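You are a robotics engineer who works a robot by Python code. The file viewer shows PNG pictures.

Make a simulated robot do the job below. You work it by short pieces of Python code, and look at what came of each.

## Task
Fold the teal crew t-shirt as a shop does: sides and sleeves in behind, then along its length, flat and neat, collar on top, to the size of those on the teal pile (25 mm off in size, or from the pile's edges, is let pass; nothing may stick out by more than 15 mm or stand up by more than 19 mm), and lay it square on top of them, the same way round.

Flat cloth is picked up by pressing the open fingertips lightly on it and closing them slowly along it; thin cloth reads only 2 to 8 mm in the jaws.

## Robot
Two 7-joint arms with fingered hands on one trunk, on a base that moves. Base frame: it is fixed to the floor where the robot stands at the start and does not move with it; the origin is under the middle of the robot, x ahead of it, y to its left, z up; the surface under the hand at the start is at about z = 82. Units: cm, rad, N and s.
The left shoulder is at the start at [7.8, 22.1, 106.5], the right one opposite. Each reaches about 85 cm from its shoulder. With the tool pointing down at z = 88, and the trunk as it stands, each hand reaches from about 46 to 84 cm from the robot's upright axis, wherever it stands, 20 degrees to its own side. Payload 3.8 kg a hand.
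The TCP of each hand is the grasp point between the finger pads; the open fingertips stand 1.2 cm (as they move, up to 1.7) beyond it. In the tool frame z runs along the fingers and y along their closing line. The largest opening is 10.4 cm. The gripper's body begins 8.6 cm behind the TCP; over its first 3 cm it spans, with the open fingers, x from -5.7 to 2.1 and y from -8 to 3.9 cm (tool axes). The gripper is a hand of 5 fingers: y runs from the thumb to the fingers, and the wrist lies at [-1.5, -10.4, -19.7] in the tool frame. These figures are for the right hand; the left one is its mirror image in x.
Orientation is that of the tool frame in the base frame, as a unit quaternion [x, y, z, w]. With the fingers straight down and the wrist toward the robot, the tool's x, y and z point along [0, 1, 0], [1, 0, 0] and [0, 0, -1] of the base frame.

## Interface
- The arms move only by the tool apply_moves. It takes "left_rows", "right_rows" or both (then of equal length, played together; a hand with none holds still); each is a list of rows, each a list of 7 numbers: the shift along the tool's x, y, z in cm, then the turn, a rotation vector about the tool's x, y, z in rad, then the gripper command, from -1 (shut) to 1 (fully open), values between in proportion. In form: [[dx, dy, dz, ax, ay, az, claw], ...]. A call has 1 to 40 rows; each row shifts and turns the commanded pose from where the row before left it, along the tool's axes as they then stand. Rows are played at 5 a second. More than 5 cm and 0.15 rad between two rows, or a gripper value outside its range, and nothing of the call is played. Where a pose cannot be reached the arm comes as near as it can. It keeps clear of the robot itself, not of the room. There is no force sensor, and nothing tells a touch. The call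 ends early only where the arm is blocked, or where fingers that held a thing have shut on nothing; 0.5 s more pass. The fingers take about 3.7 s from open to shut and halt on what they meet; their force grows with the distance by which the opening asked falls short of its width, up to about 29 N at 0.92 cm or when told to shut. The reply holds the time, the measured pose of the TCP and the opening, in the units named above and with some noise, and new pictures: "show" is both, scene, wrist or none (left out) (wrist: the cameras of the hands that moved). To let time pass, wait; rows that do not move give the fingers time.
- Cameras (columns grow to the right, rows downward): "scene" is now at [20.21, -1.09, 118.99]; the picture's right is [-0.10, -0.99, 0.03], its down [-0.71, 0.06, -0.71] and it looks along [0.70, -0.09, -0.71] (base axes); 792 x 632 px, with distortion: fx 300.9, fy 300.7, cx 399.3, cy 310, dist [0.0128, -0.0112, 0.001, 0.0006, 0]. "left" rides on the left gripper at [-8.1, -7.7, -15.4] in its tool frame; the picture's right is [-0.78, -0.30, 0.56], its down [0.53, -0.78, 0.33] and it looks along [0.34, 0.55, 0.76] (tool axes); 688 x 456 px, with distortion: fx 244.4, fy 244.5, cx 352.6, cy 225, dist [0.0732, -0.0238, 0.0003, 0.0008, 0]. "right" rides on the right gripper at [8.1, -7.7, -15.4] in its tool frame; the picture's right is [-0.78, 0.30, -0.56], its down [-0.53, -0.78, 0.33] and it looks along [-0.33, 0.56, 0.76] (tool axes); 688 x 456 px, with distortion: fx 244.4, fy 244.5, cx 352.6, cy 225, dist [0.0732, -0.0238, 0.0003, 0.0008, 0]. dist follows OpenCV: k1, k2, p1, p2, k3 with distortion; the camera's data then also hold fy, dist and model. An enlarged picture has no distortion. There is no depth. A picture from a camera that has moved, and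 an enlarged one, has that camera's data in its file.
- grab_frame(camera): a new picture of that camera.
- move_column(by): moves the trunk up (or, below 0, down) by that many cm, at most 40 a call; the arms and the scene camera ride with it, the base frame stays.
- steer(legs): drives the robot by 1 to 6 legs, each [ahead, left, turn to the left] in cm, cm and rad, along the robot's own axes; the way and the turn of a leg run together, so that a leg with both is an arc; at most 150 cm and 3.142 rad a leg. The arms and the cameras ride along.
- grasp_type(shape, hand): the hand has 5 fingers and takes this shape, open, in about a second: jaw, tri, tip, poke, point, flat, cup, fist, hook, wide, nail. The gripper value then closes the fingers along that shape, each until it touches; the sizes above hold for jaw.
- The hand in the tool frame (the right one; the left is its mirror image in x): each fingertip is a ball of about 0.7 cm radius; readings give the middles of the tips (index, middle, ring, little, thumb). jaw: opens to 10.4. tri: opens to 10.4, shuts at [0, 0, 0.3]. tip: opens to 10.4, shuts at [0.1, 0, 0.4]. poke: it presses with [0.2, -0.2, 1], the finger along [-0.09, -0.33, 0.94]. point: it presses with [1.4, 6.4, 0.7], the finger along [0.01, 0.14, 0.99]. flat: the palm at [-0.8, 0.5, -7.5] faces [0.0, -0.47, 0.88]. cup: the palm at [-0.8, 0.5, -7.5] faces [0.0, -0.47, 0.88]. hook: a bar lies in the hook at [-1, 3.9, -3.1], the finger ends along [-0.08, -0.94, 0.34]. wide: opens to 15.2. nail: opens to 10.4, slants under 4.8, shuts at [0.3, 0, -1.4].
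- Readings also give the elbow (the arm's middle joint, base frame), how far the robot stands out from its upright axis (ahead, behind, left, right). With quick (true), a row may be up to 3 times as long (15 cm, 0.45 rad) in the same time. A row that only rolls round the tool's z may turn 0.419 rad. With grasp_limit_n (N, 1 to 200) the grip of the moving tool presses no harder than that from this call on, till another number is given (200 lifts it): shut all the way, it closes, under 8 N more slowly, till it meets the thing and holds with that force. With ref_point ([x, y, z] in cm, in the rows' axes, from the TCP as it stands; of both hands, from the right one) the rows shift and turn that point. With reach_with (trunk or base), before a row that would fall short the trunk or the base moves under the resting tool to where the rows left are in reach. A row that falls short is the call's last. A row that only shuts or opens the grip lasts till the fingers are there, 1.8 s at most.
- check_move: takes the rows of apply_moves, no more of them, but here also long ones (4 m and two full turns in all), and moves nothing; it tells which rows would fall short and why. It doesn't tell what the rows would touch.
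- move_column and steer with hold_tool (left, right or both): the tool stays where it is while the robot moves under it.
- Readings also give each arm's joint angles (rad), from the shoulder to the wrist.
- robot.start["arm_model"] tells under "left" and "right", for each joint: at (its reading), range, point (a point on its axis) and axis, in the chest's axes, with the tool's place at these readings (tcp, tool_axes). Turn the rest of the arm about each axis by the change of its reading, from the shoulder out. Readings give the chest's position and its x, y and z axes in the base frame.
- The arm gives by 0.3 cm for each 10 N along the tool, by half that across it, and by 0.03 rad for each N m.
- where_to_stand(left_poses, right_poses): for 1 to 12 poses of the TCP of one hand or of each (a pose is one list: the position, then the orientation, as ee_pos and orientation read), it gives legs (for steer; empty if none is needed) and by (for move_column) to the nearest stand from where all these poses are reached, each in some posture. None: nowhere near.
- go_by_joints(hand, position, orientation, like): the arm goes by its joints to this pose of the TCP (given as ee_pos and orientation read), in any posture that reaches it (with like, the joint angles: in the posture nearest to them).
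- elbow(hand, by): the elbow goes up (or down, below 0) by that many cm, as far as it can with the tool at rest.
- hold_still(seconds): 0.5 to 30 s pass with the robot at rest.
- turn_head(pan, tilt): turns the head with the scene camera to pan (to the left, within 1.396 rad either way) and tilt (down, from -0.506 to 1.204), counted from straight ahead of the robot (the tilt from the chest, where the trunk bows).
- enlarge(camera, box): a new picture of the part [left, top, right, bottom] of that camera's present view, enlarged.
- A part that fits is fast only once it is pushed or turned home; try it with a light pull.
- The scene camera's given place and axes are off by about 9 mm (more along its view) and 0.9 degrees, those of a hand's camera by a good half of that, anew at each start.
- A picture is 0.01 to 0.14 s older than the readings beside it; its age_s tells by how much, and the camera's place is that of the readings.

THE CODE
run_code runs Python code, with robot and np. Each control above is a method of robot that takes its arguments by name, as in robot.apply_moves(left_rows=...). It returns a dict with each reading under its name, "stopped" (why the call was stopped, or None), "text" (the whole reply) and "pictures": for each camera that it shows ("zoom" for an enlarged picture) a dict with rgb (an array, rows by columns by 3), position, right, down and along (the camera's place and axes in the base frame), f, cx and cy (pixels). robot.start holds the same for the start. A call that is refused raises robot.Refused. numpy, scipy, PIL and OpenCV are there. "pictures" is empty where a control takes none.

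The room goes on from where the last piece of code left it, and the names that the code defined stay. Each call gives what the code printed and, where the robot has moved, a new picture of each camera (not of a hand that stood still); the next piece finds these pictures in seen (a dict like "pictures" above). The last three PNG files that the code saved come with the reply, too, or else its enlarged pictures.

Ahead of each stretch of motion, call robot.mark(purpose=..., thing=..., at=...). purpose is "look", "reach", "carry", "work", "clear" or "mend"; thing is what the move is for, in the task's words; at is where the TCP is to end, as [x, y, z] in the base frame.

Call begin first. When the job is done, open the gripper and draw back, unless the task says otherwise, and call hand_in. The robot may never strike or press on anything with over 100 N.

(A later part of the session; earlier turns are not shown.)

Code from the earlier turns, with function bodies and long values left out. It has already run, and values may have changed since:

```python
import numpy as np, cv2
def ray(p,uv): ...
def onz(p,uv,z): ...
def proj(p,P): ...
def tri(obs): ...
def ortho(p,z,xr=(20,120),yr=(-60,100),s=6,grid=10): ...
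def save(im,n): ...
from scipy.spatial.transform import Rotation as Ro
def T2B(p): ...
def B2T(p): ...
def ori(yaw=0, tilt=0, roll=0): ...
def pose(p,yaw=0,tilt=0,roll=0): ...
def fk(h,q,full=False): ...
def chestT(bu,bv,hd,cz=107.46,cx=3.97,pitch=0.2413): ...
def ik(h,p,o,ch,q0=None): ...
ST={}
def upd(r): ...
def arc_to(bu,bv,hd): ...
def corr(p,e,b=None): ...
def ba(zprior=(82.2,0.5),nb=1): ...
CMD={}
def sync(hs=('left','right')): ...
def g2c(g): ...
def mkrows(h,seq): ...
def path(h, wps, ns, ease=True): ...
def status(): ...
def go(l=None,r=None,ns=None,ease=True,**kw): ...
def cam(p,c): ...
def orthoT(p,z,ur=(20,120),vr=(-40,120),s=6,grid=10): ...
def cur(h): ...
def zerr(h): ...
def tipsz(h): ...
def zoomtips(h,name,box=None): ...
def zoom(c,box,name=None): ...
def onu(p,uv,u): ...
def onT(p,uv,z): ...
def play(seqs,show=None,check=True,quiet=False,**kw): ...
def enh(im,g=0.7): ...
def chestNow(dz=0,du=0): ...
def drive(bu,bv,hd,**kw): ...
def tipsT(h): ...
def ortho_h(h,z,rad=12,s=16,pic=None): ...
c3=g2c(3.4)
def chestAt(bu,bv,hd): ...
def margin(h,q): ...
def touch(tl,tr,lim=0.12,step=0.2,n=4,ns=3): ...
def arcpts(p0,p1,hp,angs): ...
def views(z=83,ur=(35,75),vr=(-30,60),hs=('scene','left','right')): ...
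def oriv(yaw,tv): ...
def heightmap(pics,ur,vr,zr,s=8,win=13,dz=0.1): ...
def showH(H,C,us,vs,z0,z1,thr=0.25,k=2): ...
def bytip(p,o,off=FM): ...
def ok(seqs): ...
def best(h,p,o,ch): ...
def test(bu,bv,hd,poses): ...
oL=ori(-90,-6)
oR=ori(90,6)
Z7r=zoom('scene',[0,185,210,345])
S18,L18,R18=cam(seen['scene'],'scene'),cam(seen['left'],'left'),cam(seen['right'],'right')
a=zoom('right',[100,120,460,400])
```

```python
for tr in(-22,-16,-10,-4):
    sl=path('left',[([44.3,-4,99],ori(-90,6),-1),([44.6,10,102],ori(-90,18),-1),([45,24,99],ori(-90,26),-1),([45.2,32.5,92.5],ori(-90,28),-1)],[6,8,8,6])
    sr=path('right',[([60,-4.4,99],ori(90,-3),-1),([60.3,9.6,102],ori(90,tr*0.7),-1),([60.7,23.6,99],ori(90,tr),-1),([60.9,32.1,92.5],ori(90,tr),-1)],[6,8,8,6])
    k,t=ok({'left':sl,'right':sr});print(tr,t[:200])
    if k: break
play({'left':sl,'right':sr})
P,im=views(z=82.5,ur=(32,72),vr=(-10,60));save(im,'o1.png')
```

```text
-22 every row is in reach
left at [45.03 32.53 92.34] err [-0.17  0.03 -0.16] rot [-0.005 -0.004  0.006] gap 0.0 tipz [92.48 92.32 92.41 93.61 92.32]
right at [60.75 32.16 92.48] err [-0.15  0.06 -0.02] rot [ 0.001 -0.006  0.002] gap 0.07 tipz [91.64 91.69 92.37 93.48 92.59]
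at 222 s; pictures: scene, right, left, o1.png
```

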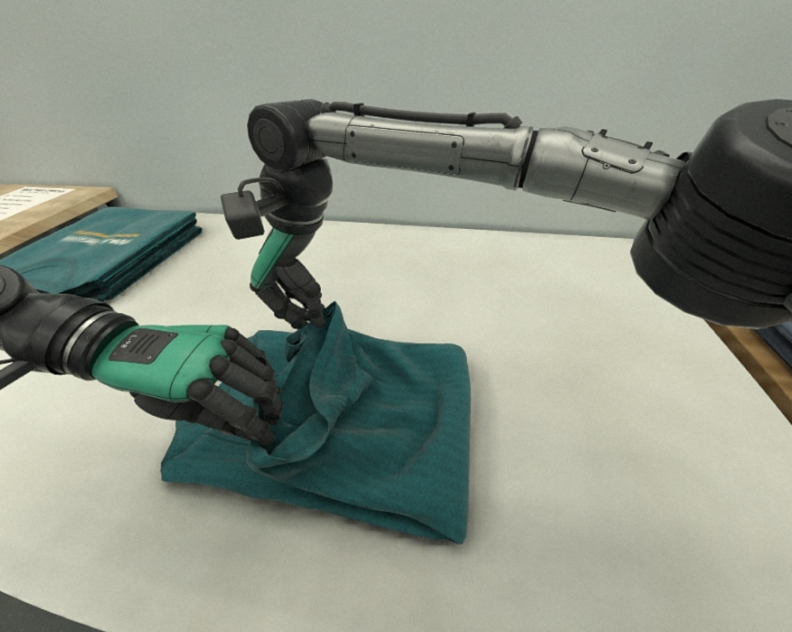

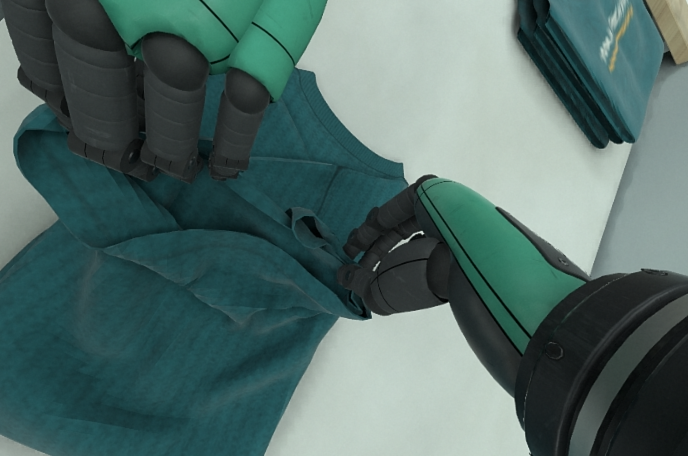

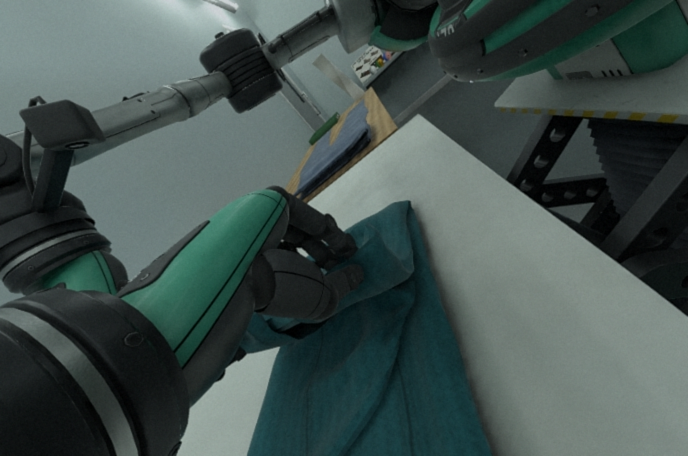

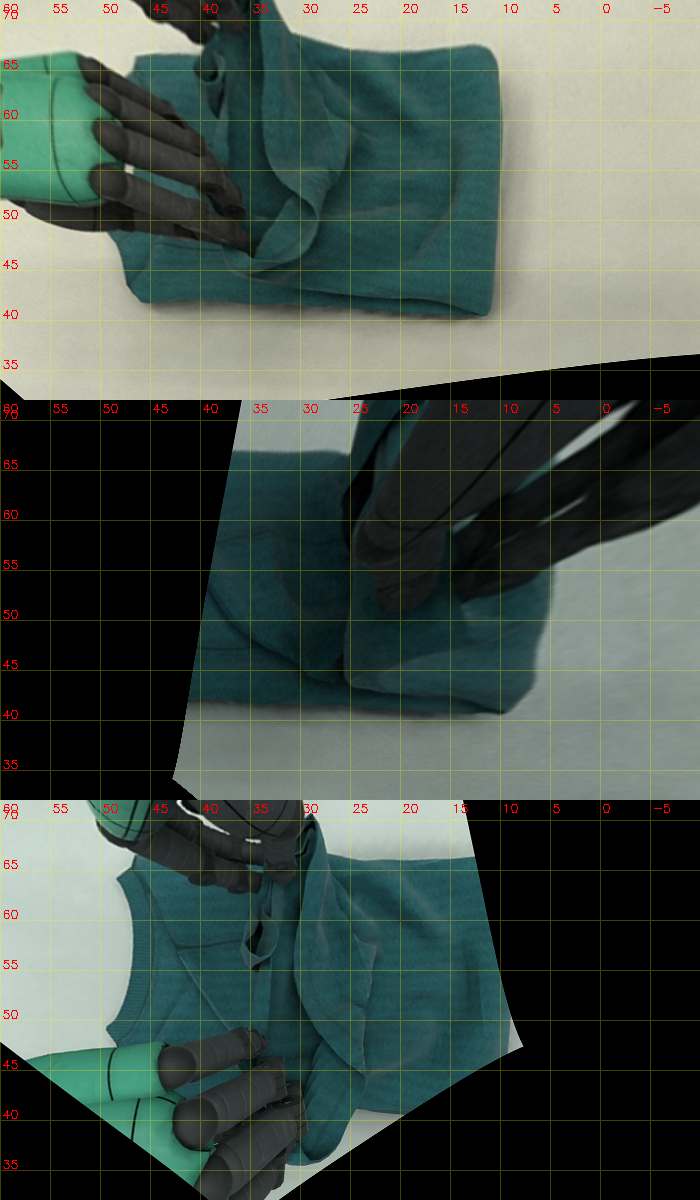

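```python
go(l=[([45.5,37,88.5],ori(-90,26),-1),([45.7,39.8,85.6],ori(-90,24),-1)],r=[([61.2,36.6,88.5],ori(90,-20),-1),([61.4,39.4,85.6],ori(90,-18),-1)],ns=[4,5])
P,im=views(z=83,ur=(32,72),vr=(-10,60),hs=('scene','right'));save(im,'o1.png')
a=zoom('scene',[150,290,510,560]);save(enh(a['rgb']),'z2.png')
```

```text
left at [45.52 39.83 85.44] err [-0.18  0.03 -0.16] rot [-0.001 -0.004  0.007] gap 0.0 tipz [85.47 85.34 85.49 86.73 85.32]
right at [61.26 39.45 85.59] err [-0.14  0.05 -0.01] rot [-0.002 -0.007 -0.001] gap 0.07 tipz [84.8  84.85 85.5  86.65 85.64]
at 225 s; pictures: scene, right, left, o1.png, z2.png
```

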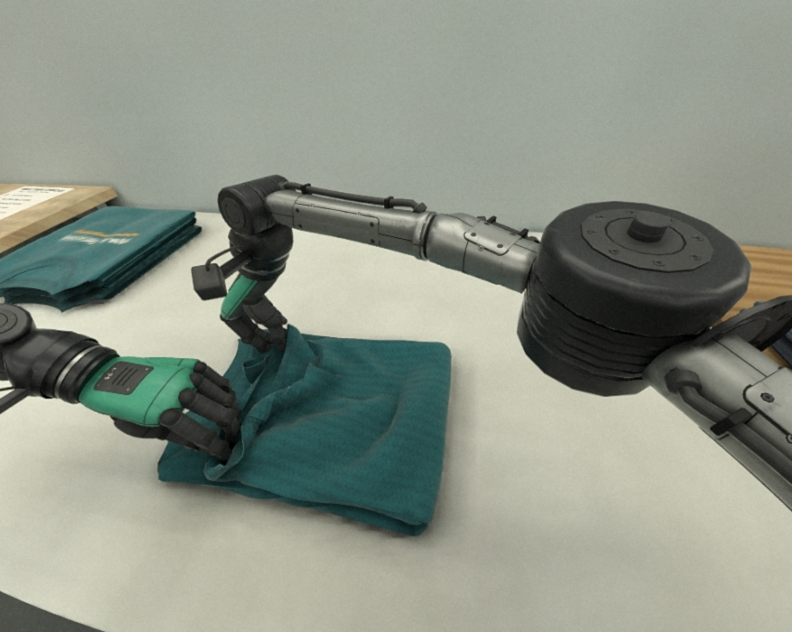

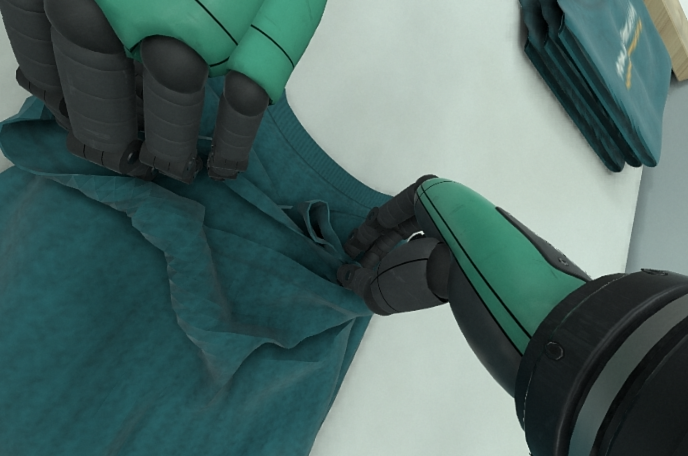

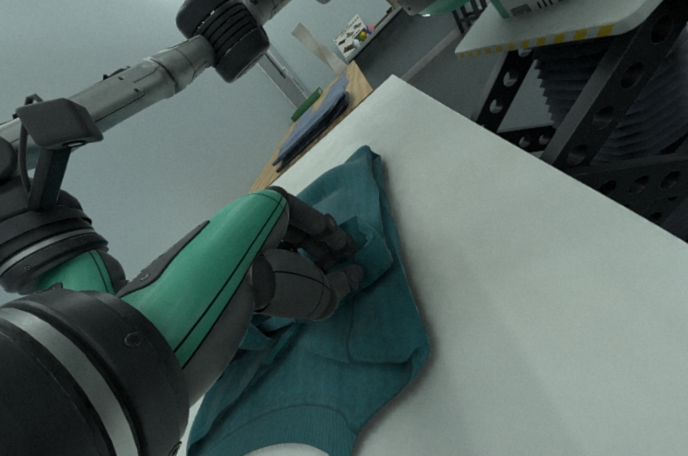

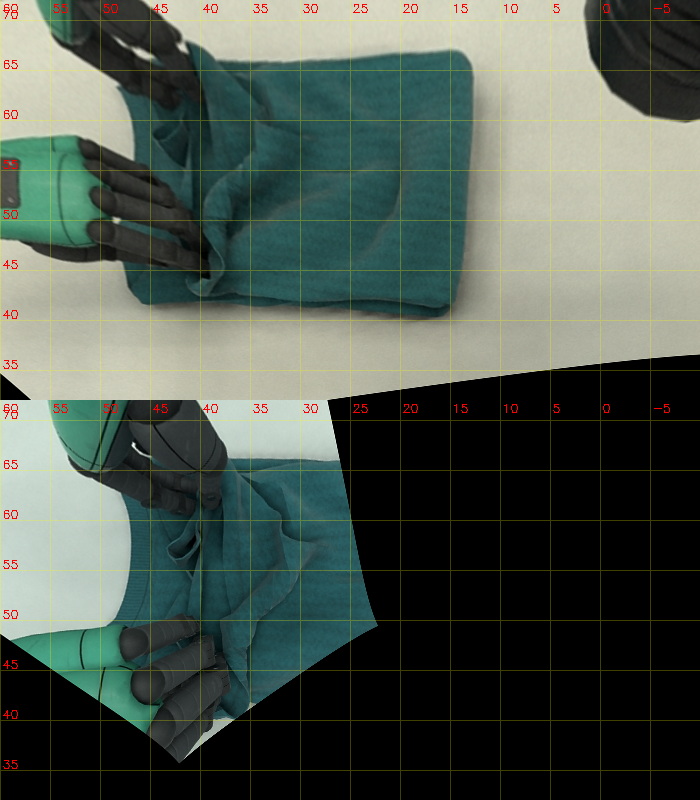

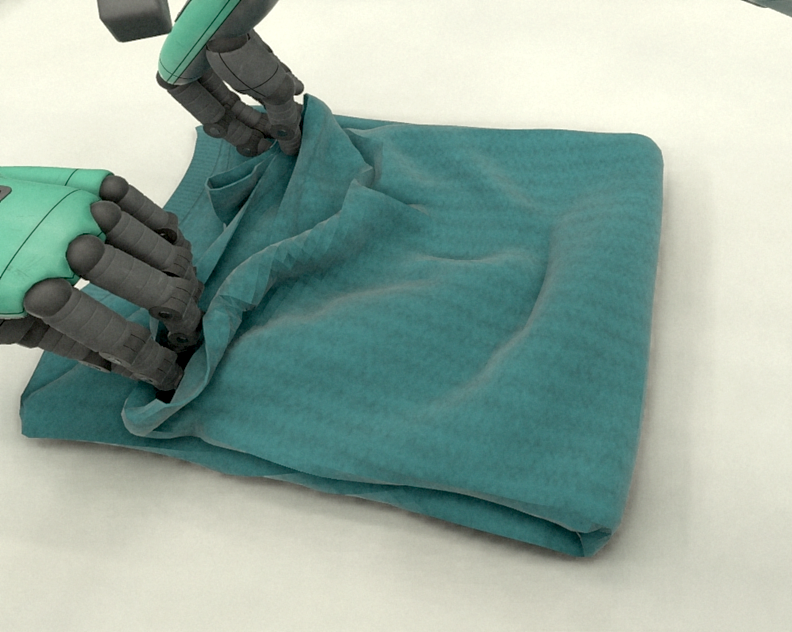

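```python
robot.mark(purpose='clear',thing='teal crew t-shirt',at=list(T2B([46,50,95])))
sl=path('left',[([45.7,41.5,85.5],ori(-90,6),c3),([45.7,47.5,85.2],ori(-90,0),c3),([46,50,89],ori(-85,0),c3),([48,52,96],ori(-70,0),c3)],[6,6,3,4],ease=False)
sr=path('right',[([61.4,41,85.4],ori(90,-4),c3),([61.4,47,85.1],ori(90,4),c3),([61,47,89.5],ori(88,8),c3),([58,30,97],ori(65,10),c3)],[6,6,3,4],ease=False)
k,t=ok({'left':sl,'right':sr});print(t[:300])
if k:
    play({'left':sl,'right':sr})
    P,im=views(z=83.5,ur=(32,72),vr=(0,60));save(im,'o1.png')
    a=zoom('scene',[140,290,500,560]);save(enh(a['rgb']),'z2.png')
```

```text
every row is in reach
Traceback (most recent call last):
  File "code90", line 7, in <module>
    play({'left':sl,'right':sr})
    ~~~~^^^^^^^^^^^^^^^^^^^^^^^^
  File "code19", line 10, in play
    r=upd(robot.apply_moves(**args,**kw))
          ~~~~~~~~~~~~~~~~~^^^^^^^^^^^^^
Refused: row 18 steps farther than a row can; nothing moved
at 225 s; pictures: scene
```

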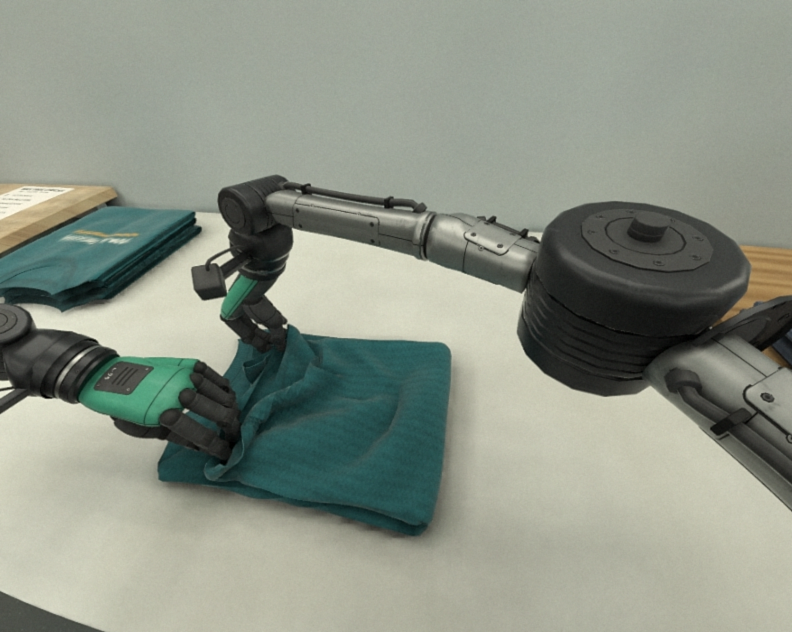

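```python
import inspect
status()
```

```text
left at [45.52 39.83 85.44] err [-0.18  0.03 -0.16] rot [-0.001 -0.004  0.007] gap 0.0 tipz [85.47 85.34 85.49 86.73 85.32]
right at [61.26 39.45 85.59] err [-0.14  0.05 -0.01] rot [-0.002 -0.007 -0.001] gap 0.07 tipz [84.8  84.85 85.5  86.65 85.64]
at 225 s; pictures: none, as the robot has not moved
```

```python
robot.mark(purpose="clear", thing="hem of the teal t-shirt", at=list(map(float,T2B([48,52,96]))))
L=[([45.7,41.5,85.5],ori(-90,6),c3),([45.7,47.5,85.2],ori(-90,0),c3),([46,50,89],ori(-85,0),c3),([48,52,96],ori(-70,0),c3)]
R=[([61.4,41,85.4],ori(90,-4),c3),([61.4,47,85.1],ori(90,4),c3),([61,47,89.5],ori(88,8),c3),([58,30,97],ori(65,10),c3)]
r=go(l=L,r=R,ns=[6,6,3,7],ease=False)
P,im=views(84,(35,75),(5,60))
save(im,'v.png')
```

```text
left at [47.78 52.1  95.68] err [-0.22  0.1  -0.32] rot [-0.01   0.003  0.004] gap 3.38 tipz [95.33 95.32 95.65 96.9  95.41]
right at [57.88 30.07 96.97] err [-0.12  0.07 -0.03] rot [ 0.    -0.004  0.005] gap 3.45 tipz [96.94 97.01 97.42 98.66 96.22]
at 230 s; pictures: scene, right, left, v.png
```

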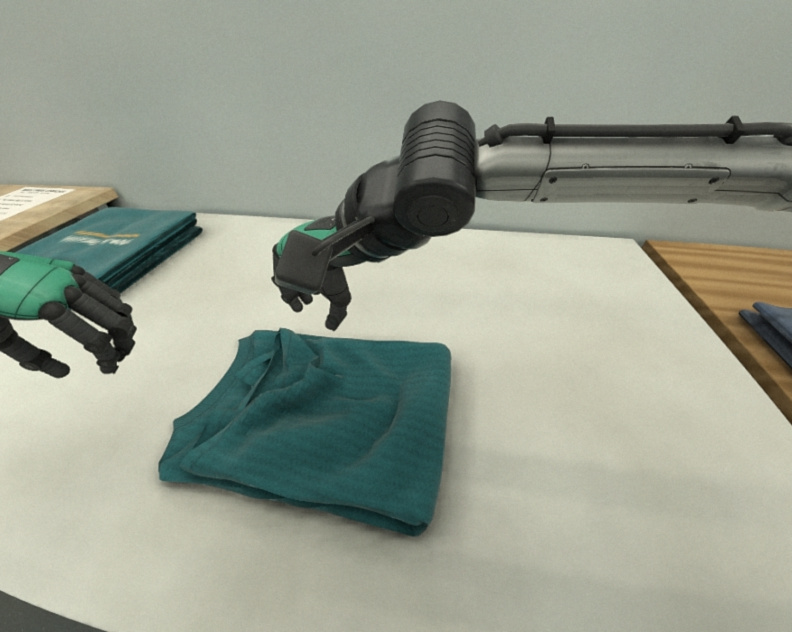

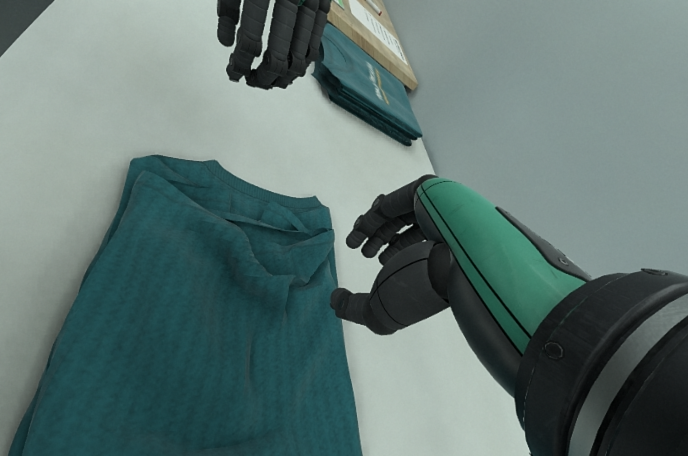

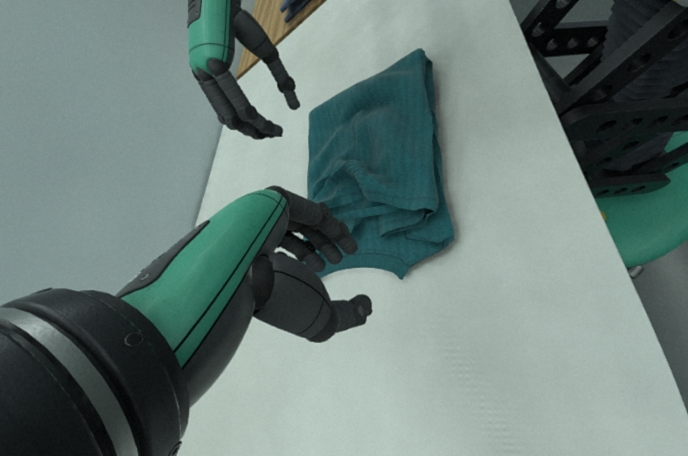

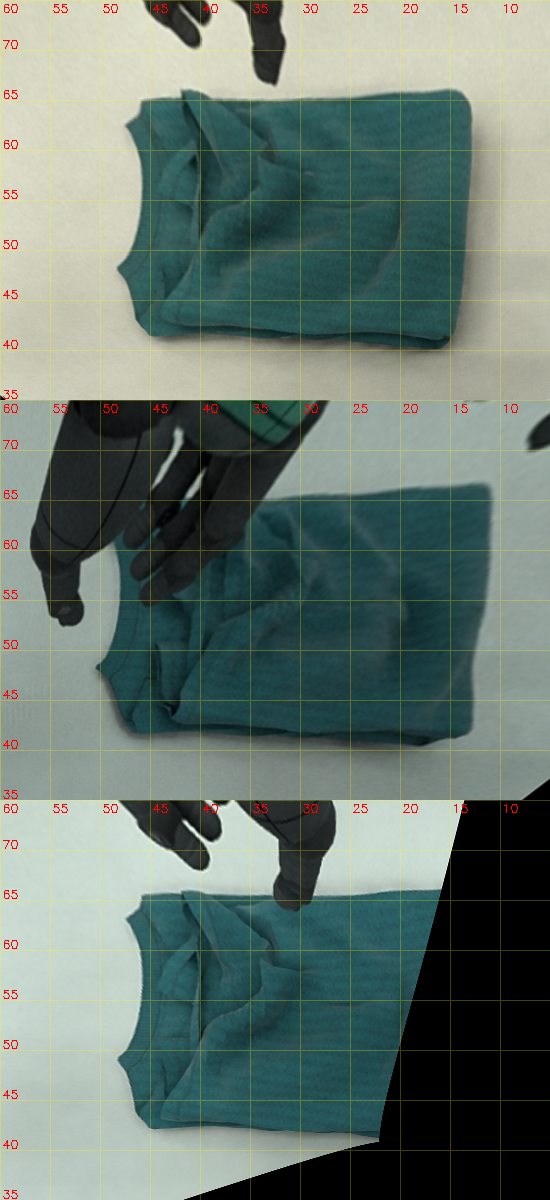

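```python
z1=zoom('scene',[140,300,400,520]);z2=zoom('right',[150,150,370,350]);z3=zoom('left',[290,120,470,290])
save(enh(z1['rgb']),'a.png');save(enh(z2['rgb']),'b.png');save(enh(z3['rgb']),'c.png')
```

```text
at 230 s; pictures: a.png, b.png, c.png
```

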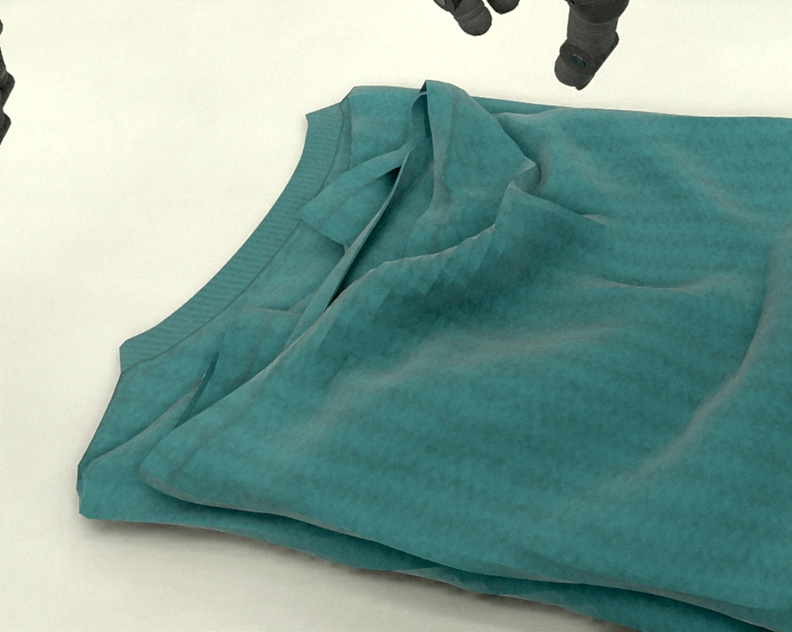

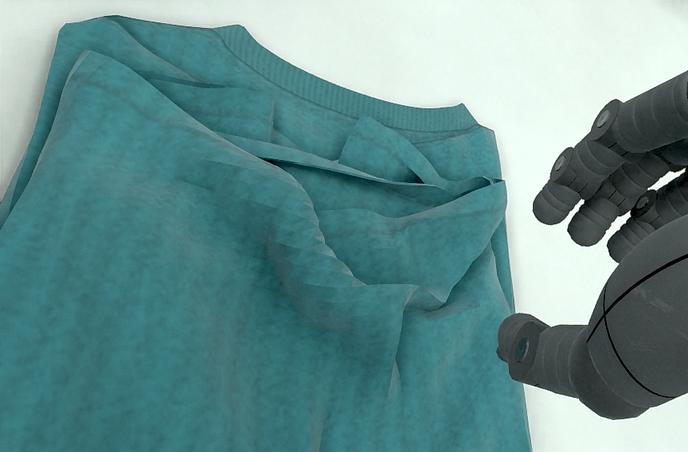

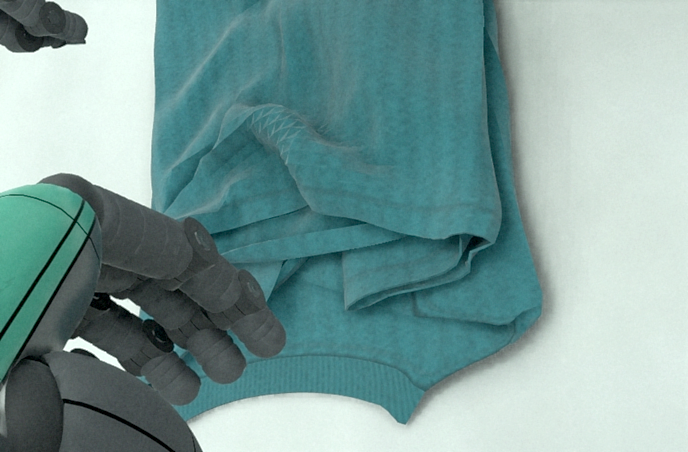

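```python
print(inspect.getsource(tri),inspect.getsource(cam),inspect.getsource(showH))
Z1=cam(z1,'scene');Z2=cam(z2,'right');Z3=cam(z3,'left')
for nm,a,b in [('far corner',(428,82),(503,180)),('peak1',(535,163),(445,303)),('peak2',(513,182),(416,286)),('near corner',(141,474),(85,52)),('neck near',(121,348),(241,26)),('neck far',(305,114),(462,104)),('flap tip',(301,213),(365,118))]:
    try: print(nm,tri([Z1,Z2],[a,b]))
    except Exception as e: print(e);break
```

```text
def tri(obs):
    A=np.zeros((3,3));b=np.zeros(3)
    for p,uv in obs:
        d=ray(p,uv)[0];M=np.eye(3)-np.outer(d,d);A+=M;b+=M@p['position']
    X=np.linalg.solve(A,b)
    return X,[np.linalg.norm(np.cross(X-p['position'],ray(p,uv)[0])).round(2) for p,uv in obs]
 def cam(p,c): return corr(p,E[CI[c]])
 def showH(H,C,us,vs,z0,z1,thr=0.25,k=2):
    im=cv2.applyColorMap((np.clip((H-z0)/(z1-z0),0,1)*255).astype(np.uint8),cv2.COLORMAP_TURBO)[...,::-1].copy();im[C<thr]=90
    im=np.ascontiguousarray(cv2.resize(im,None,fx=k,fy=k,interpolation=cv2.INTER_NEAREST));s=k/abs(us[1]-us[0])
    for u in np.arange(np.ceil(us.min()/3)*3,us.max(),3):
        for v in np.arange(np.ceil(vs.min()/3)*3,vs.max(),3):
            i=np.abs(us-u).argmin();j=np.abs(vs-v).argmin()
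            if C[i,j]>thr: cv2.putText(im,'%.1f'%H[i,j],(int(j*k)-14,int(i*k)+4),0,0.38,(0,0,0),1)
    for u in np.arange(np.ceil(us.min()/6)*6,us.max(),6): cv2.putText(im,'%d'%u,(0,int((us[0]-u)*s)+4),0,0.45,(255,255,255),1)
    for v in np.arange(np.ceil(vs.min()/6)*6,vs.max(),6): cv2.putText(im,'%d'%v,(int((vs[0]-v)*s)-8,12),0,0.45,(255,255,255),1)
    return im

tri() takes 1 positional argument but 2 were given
at 230 s; pictures: none, as the robot has not moved
```

```python
for nm,a,b in [('far corner',(428,82),(503,180)),('peak1',(535,163),(445,303)),('peak2',(513,182),(416,286)),('near corner',(141,474),(85,52)),('neck near',(121,348),(241,26)),('neck far',(305,114),(462,104)),('flap tip',(301,213),(365,118))]:
    X,e=tri([(Z1,a),(Z2,b)]);print(nm,B2T(X).round(2),e)
zz=[cam(zoom('scene',[140,300,470,560]),'scene'),cam(zoom('right',[20,140,380,456]),'right'),cam(zoom('left',[290,40,470,290]),'left')]
H,C,us,vs=heightmap(zz[:2],(39,68),(11,51),(81.5,89),s=8)
save(showH(H,C,us,vs,82,88,k=3),'h.png')
H2,C2,us,vs=heightmap([zz[0],zz[2]],(39,68),(11,51),(81.5,89),s=8)
save(showH(H2,C2,us,vs,82,88,k=3),'h2.png')
```

```text
far corner [65.75 41.65 84.11] [np.float64(0.1), np.float64(0.1)]
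peak1 [61.08 33.32 83.57] [np.float64(0.12), np.float64(0.12)]
peak2 [58.98 33.74 84.44] [np.float64(0.0), np.float64(0.0)]
near corner [43.22 43.87 83.79] [np.float64(0.07), np.float64(0.07)]
neck near [49.69 51.7  80.02] [np.float64(0.06), np.float64(0.06)]
neck far [65.95 51.15 79.69] [np.float64(0.03), np.float64(0.03)]
flap tip [56.79 45.04 82.7 ] [np.float64(0.01), np.float64(0.01)]
at 230 s; pictures: h.png, h2.png
```

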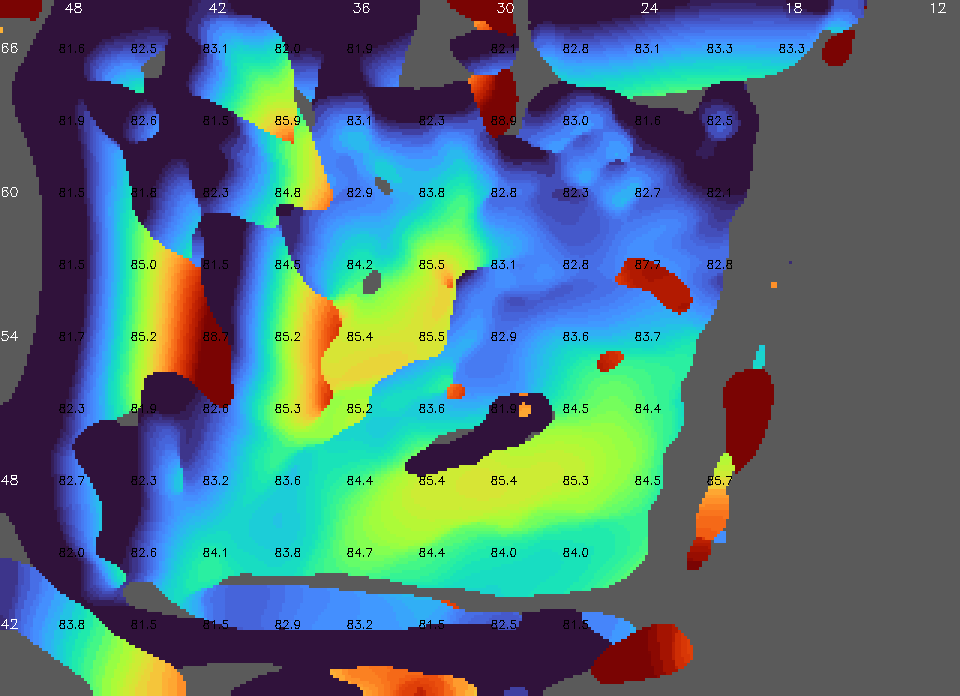

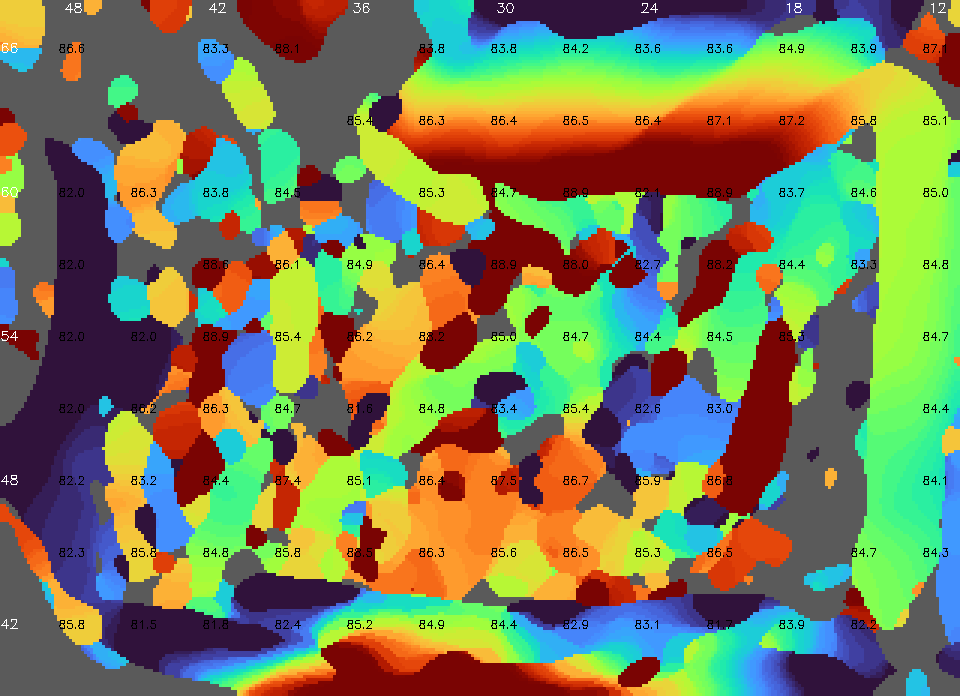

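```python
for nm,a,b,c in [('near corner',(141,474),(85,52),(497,243)),('neck near',(121,348),(241,26),(406,423)),('peak2',(513,182),(416,286),(233,106)),('peak1',(535,163),(445,303),(200,156)),('shoulder near',(80,514),(62,26),(541,315))]:
    X,e=tri([(Z1,a),(Z2,b),(Z3,c)]);X2,e2=tri([(Z1,a),(Z3,c)]);print(nm,B2T(X).round(2),np.array(e),B2T(X2).round(2),np.array(e2))
H2,C2,us,vs=heightmap([zz[1],zz[2]],(39,68),(11,51),(81.5,89),s=8,win=20)
save(showH(H2,C2,us,vs,82,88,k=3),'h2.png')
print(ST.keys())
print(tipsT('left').round(2),tipsT('right').round(2))
for y in (-90,-75,-60):
  for t in (-30,-20,-10):
    o=ori(y,t)
    print(y,t,test(12.5,13.1,8.65,[('left',bytip([58.5,v,85],o),o) for v in (27,45)]),bytip([58.5,27,85],o).round(1))
```

```text
near corner [43.08 43.35 84.45] [0.07 0.22 0.15] [42.97 43.29 84.45] [0.04 0.04]
neck near [49.13 50.05 81.82] [0.22 0.34 0.15] [48.92 50.   81.91] [0.05 0.05]
peak2 [56.32 32.09 87.92] [0.1  0.86 0.95] [55.9  31.98 87.78] [0.52 0.52]
peak1 [59.79 32.55 85.41] [0.15 0.28 0.15] [59.6  32.58 85.42] [0.01 0.01]
shoulder near [41.96 46.23 82.38] [0.11 0.03 0.1 ] [41.95 46.25 82.42] [0.1 0.1]
dict_keys(['stopped', 't', 'left_ee_pos', 'left_orientation', 'left_finger_gap', 'left_shape', 'left_fingertips', 'left_joint angles', 'left_elbow', 'right_ee_pos', 'right_orientation', 'right_finger_gap', 'right_shape', 'right_fingertips', 'right_joint angles', 'right_elbow', 'trunk travel left (down, up)', 'robot x, y, heading', 'stands out', 'chest position', 'chest axes', 'head pan, tilt', 'arm_model', "left joints allow a turn about the tool's z of", "right joints allow a turn about the tool's z of"])
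[[48.02 49.64 95.33]
 [49.61 50.28 95.32]
 [51.28 50.8  95.65]
 [52.81 51.04 96.9 ]
 [46.88 54.44 95.41]] [[58.39 32.57 96.94]
 [59.94 31.83 97.01]
 [61.42 31.2  97.42]
 [62.85 30.51 98.66]
 [56.94 27.84 96.22]]
-90 -30 [0.42, 0.37] [57.4 36.5 88.8]
-90 -20 [0.53, 0.42] [57.4 37.  87. ]
-90 -10 [0.63, 0.45] [57.4 37.2 85.3]
-75 -30 [0.45, 0.4] [55.  35.9 88.8]
-75 -20 [0.53, 0.52] [54.8 36.4 87. ]
-75 -10 [0.51, 0.62] [54.8 36.6 85.3]
-60 -30 [0.47, 0.43] [52.8 34.7 88.8]
-60 -20 [0.4, 0.6] [52.5 35.1 87. ]
-60 -10 [0.34, 0.63] [52.4 35.3 85.3]
at 230 s; pictures: h2.png
```

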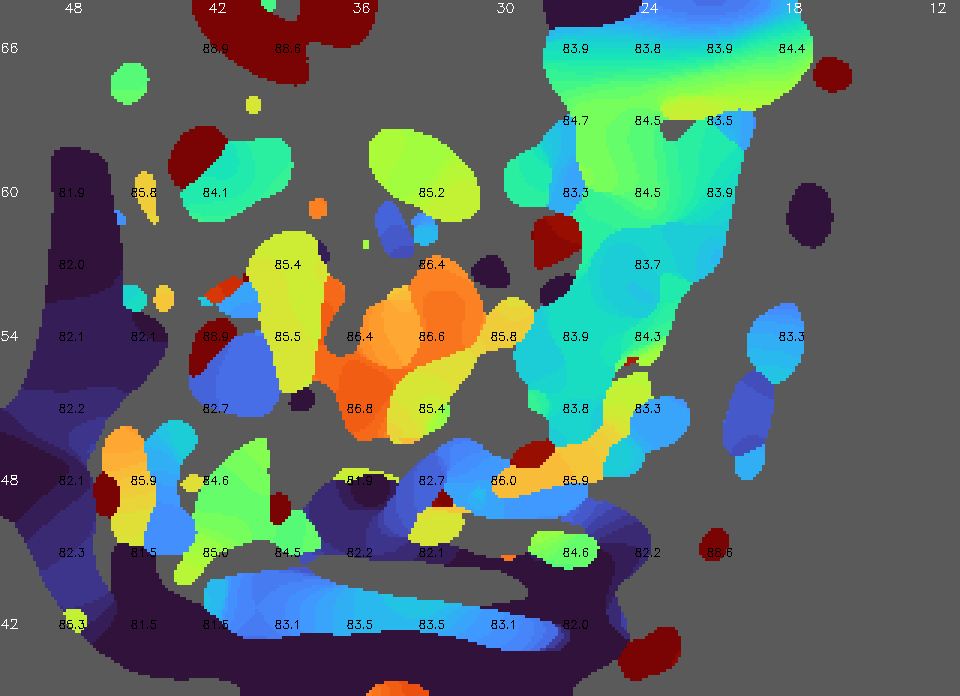

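```python
robot.mark(purpose="work", thing="turned-back hem of the teal t-shirt", at=list(map(float,T2B(bytip([57,44,85],ori(-90,-14))))))
r=upd(robot.grasp_type(shape='flat',hand='left'));CMD['left']['c']=1.0
Rl=Ro.from_quat(ST['left_orientation'])
print((Rl.inv().apply(np.array(ST['left_fingertips'])-np.array(ST['left_ee_pos']))).round(2))
oc=ori(-90,-14)
L=[(bytip([56,31,92],ori(-86,-11)),ori(-86,-11),1.0),(bytip([57,26.5,86.2],oc),oc,1.0)]
R=[([58,21,90],ori(68,16),-0.8),([58,19,85.6],ori(70,18),-1)]
go(l=L,r=R,ns=[7,4])
print(tipsT('left').round(2))
Z0={'right':zerr('right'),'left':zerr('left')}
touch(None,[58,19,84.7],lim=0.18,step=0.2,n=4,ns=2)
P,im=views(84,(35,75),(5,60))
save(im,'v.png')
```

```text
[[-63.86  22.39  98.29]
 [-61.6   21.77  97.42]
 [-59.57  22.4   97.92]
 [-57.21  24.39  99.2 ]
 [-67.13  26.44 100.77]]
left at [55.75 36.75 87.03] err [-0.14  0.05 -0.16] rot [-0.004 -0.004  0.005] gap 0.0 tipz [87.06 86.38 87.01 88.71 90.17]
right at [57.91 18.99 85.65] err [-0.09 -0.01  0.05] rot [ 0.    -0.001 -0.002] gap 0.0 tipz [85.32 85.45 85.58 86.84 85.78]
[[54.53 26.85 87.06]
 [56.9  25.96 86.38]
 [59.02 26.71 87.01]
 [61.15 28.5  88.71]
 [51.67 30.22 90.17]]
left at [55.76 36.76 87.04] err [-0.13  0.07 -0.15] rot [-0.004 -0.004  0.005] gap 0.0 tipz [87.07 86.39 87.02 88.72 90.18]
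right at [57.97 18.99 84.74] err [-0.03 -0.01  0.04] rot [ 0.    -0.001 -0.002] gap 0.0 tipz [84.49 84.62 84.62 85.93 84.96]
left at [55.76 36.76 87.04] err [-0.13  0.07 -0.15] rot [-0.004 -0.004  0.005] gap 0.0 tipz [87.07 86.39 87.02 88.72 90.18]
right at [58.   18.99 84.53] err [-0.   -0.01  0.03] rot [ 0.    -0.001 -0.002] gap 0.0 tipz [84.37 84.41 84.45 85.72 85.04]
left at [55.76 36.75 87.03] err [-0.13  0.06 -0.16] rot [-0.004 -0.004  0.005] gap 0.0 tipz [87.06 86.38 87.01 88.71 90.17]
right at [57.93 18.98 84.35] err [-0.07 -0.02  0.05] rot [-0.004 -0.003 -0.002] gap 0.0 tipz [84.19 84.16 84.28 85.56 84.86]
left at [55.76 36.75 87.04] err [-0.13  0.06 -0.15] rot [-0.004 -0.004  0.005] gap 0.0 tipz [87.07 86.39 87.02 88.72 90.18]
right at [57.97 18.97 84.12] err [-0.03 -0.03  0.02] rot [-0.001 -0.003 -0.003] gap 0.0 tipz [83.96 83.92 84.05 85.32 84.63]
left at [55.75 36.75 87.04] err [-0.14  0.05 -0.15] rot [-0.004 -0.004  0.005] gap 0.0 tipz [87.07 86.39 87.02 88.72 90.18]
right at [58.01 19.   84.  ] err [ 0.01 -0.    0.1 ] rot [-0.001 -0.003 -0.003] gap 0.0 tipz [83.84 83.8  83.93 85.2  84.51]
at 237 s; pictures: scene, right, left, v.png
```

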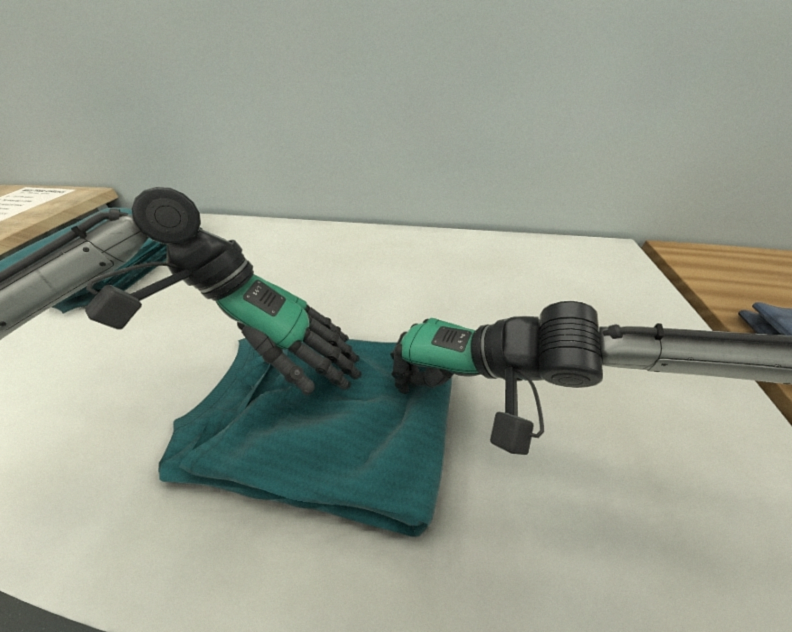

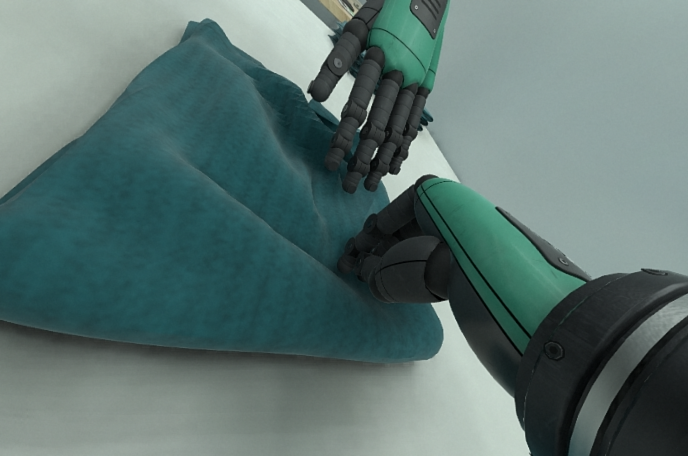

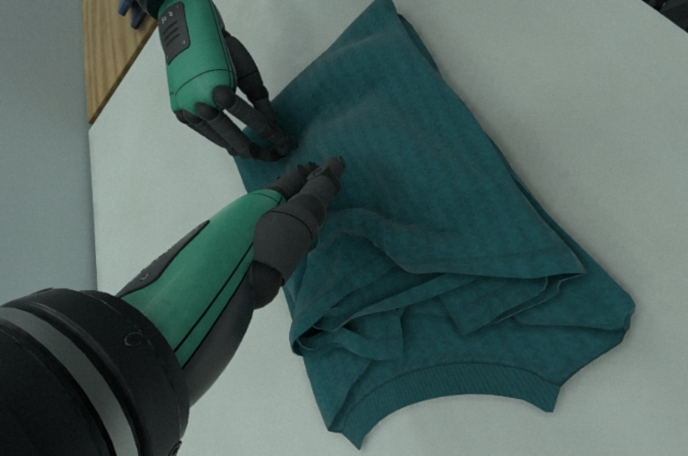

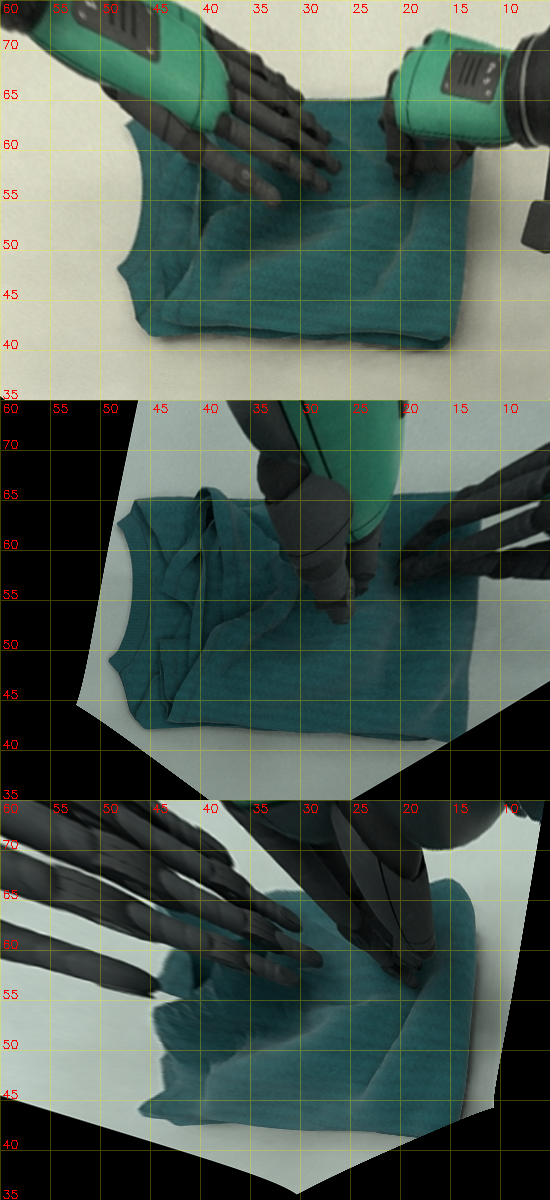

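```python
go(r=[(cur('right')-[0,0,0.12],None,None)],l=[(bytip([57.8,27.2,84.8],oc),oc,1.0)],ns=[3],check=False,quiet=True)
go(l=[(bytip([57.8,33,84.75],oc),oc,1.0),(bytip([57.8,39,84.55],oc),oc,1.0),(bytip([57.8,44,84.2],oc),oc,1.0),(bytip([56,46,89],oc),oc,1.0)],ns=[6,6,4,3],ease=False)
P,im=views(84,(35,75),(5,60))
save(im,'v.png')
z1=zoom('scene',[140,300,400,520]);save(enh(z1['rgb']),'a.png')
```

```text
left at [54.64 56.2  89.77] err [-0.25  0.01 -0.22] rot [-0.002 -0.006  0.005] gap 0.0 tipz [89.77 89.1  89.74 91.44 92.89]
right at [57.95 19.04 83.76] err [-0.05  0.04 -0.02] rot [-0.001 -0.003 -0.003] gap 0.0 tipz [83.6  83.56 83.69 84.96 84.27]
at 245 s; pictures: scene, left, v.png, a.png
```

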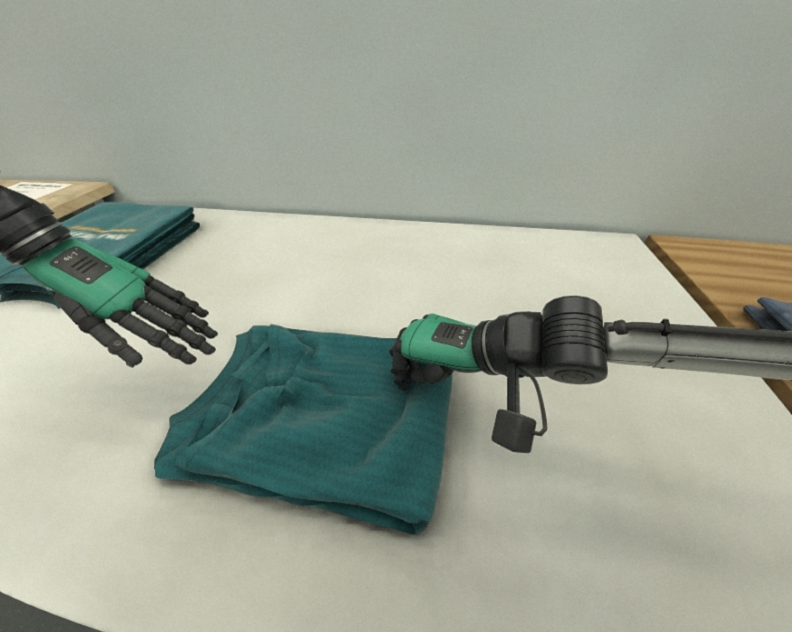

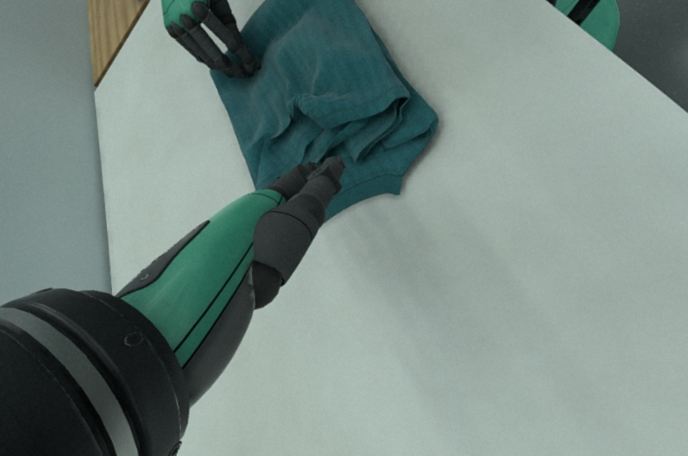

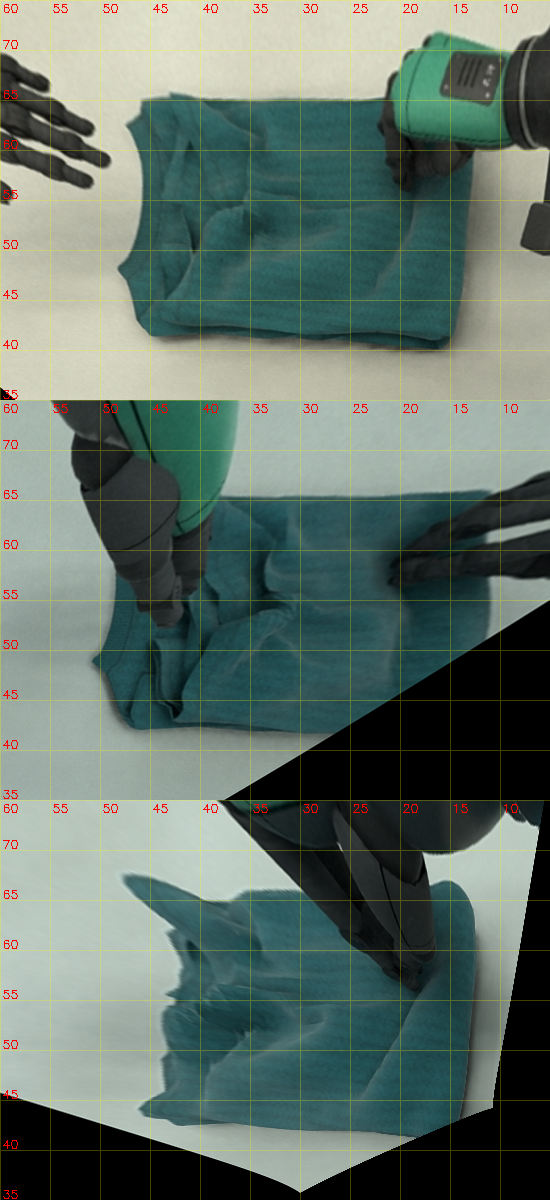

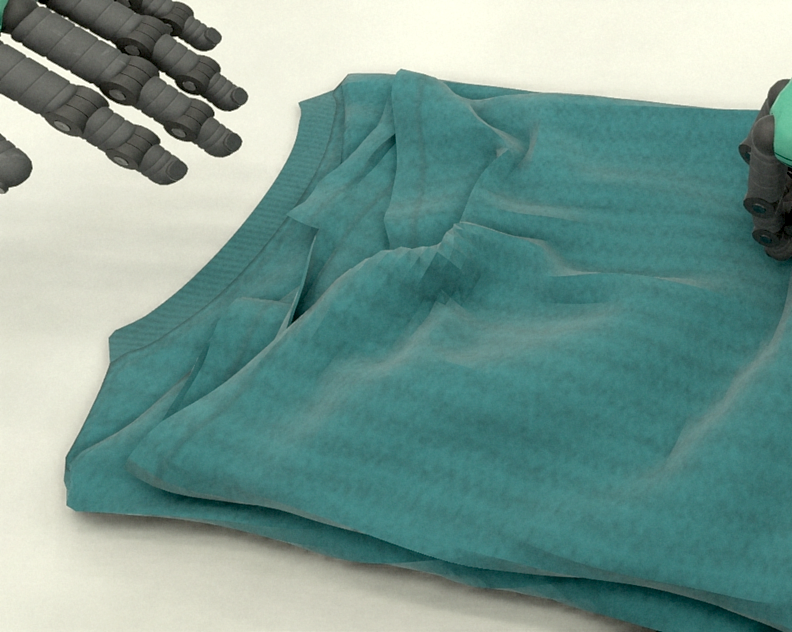

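```python
z2=zoom('right',[130,0,380,170]);z3=zoom('left',[220,40,450,200])
save(enh(z2['rgb']),'b.png');save(enh(z3['rgb']),'c.png')
zz=[cam(zoom('scene',[140,300,470,560]),'scene'),cam(z2,'right'),cam(z3,'left')]
H2,C2,us,vs=heightmap([zz[0],zz[2]],(39,68),(18,51),(81.5,88),s=8,win=20)
save(showH(H2,C2,us,vs,82,88,k=3),'h2.png')
```

```text
at 245 s; pictures: b.png, c.png, h2.png
```

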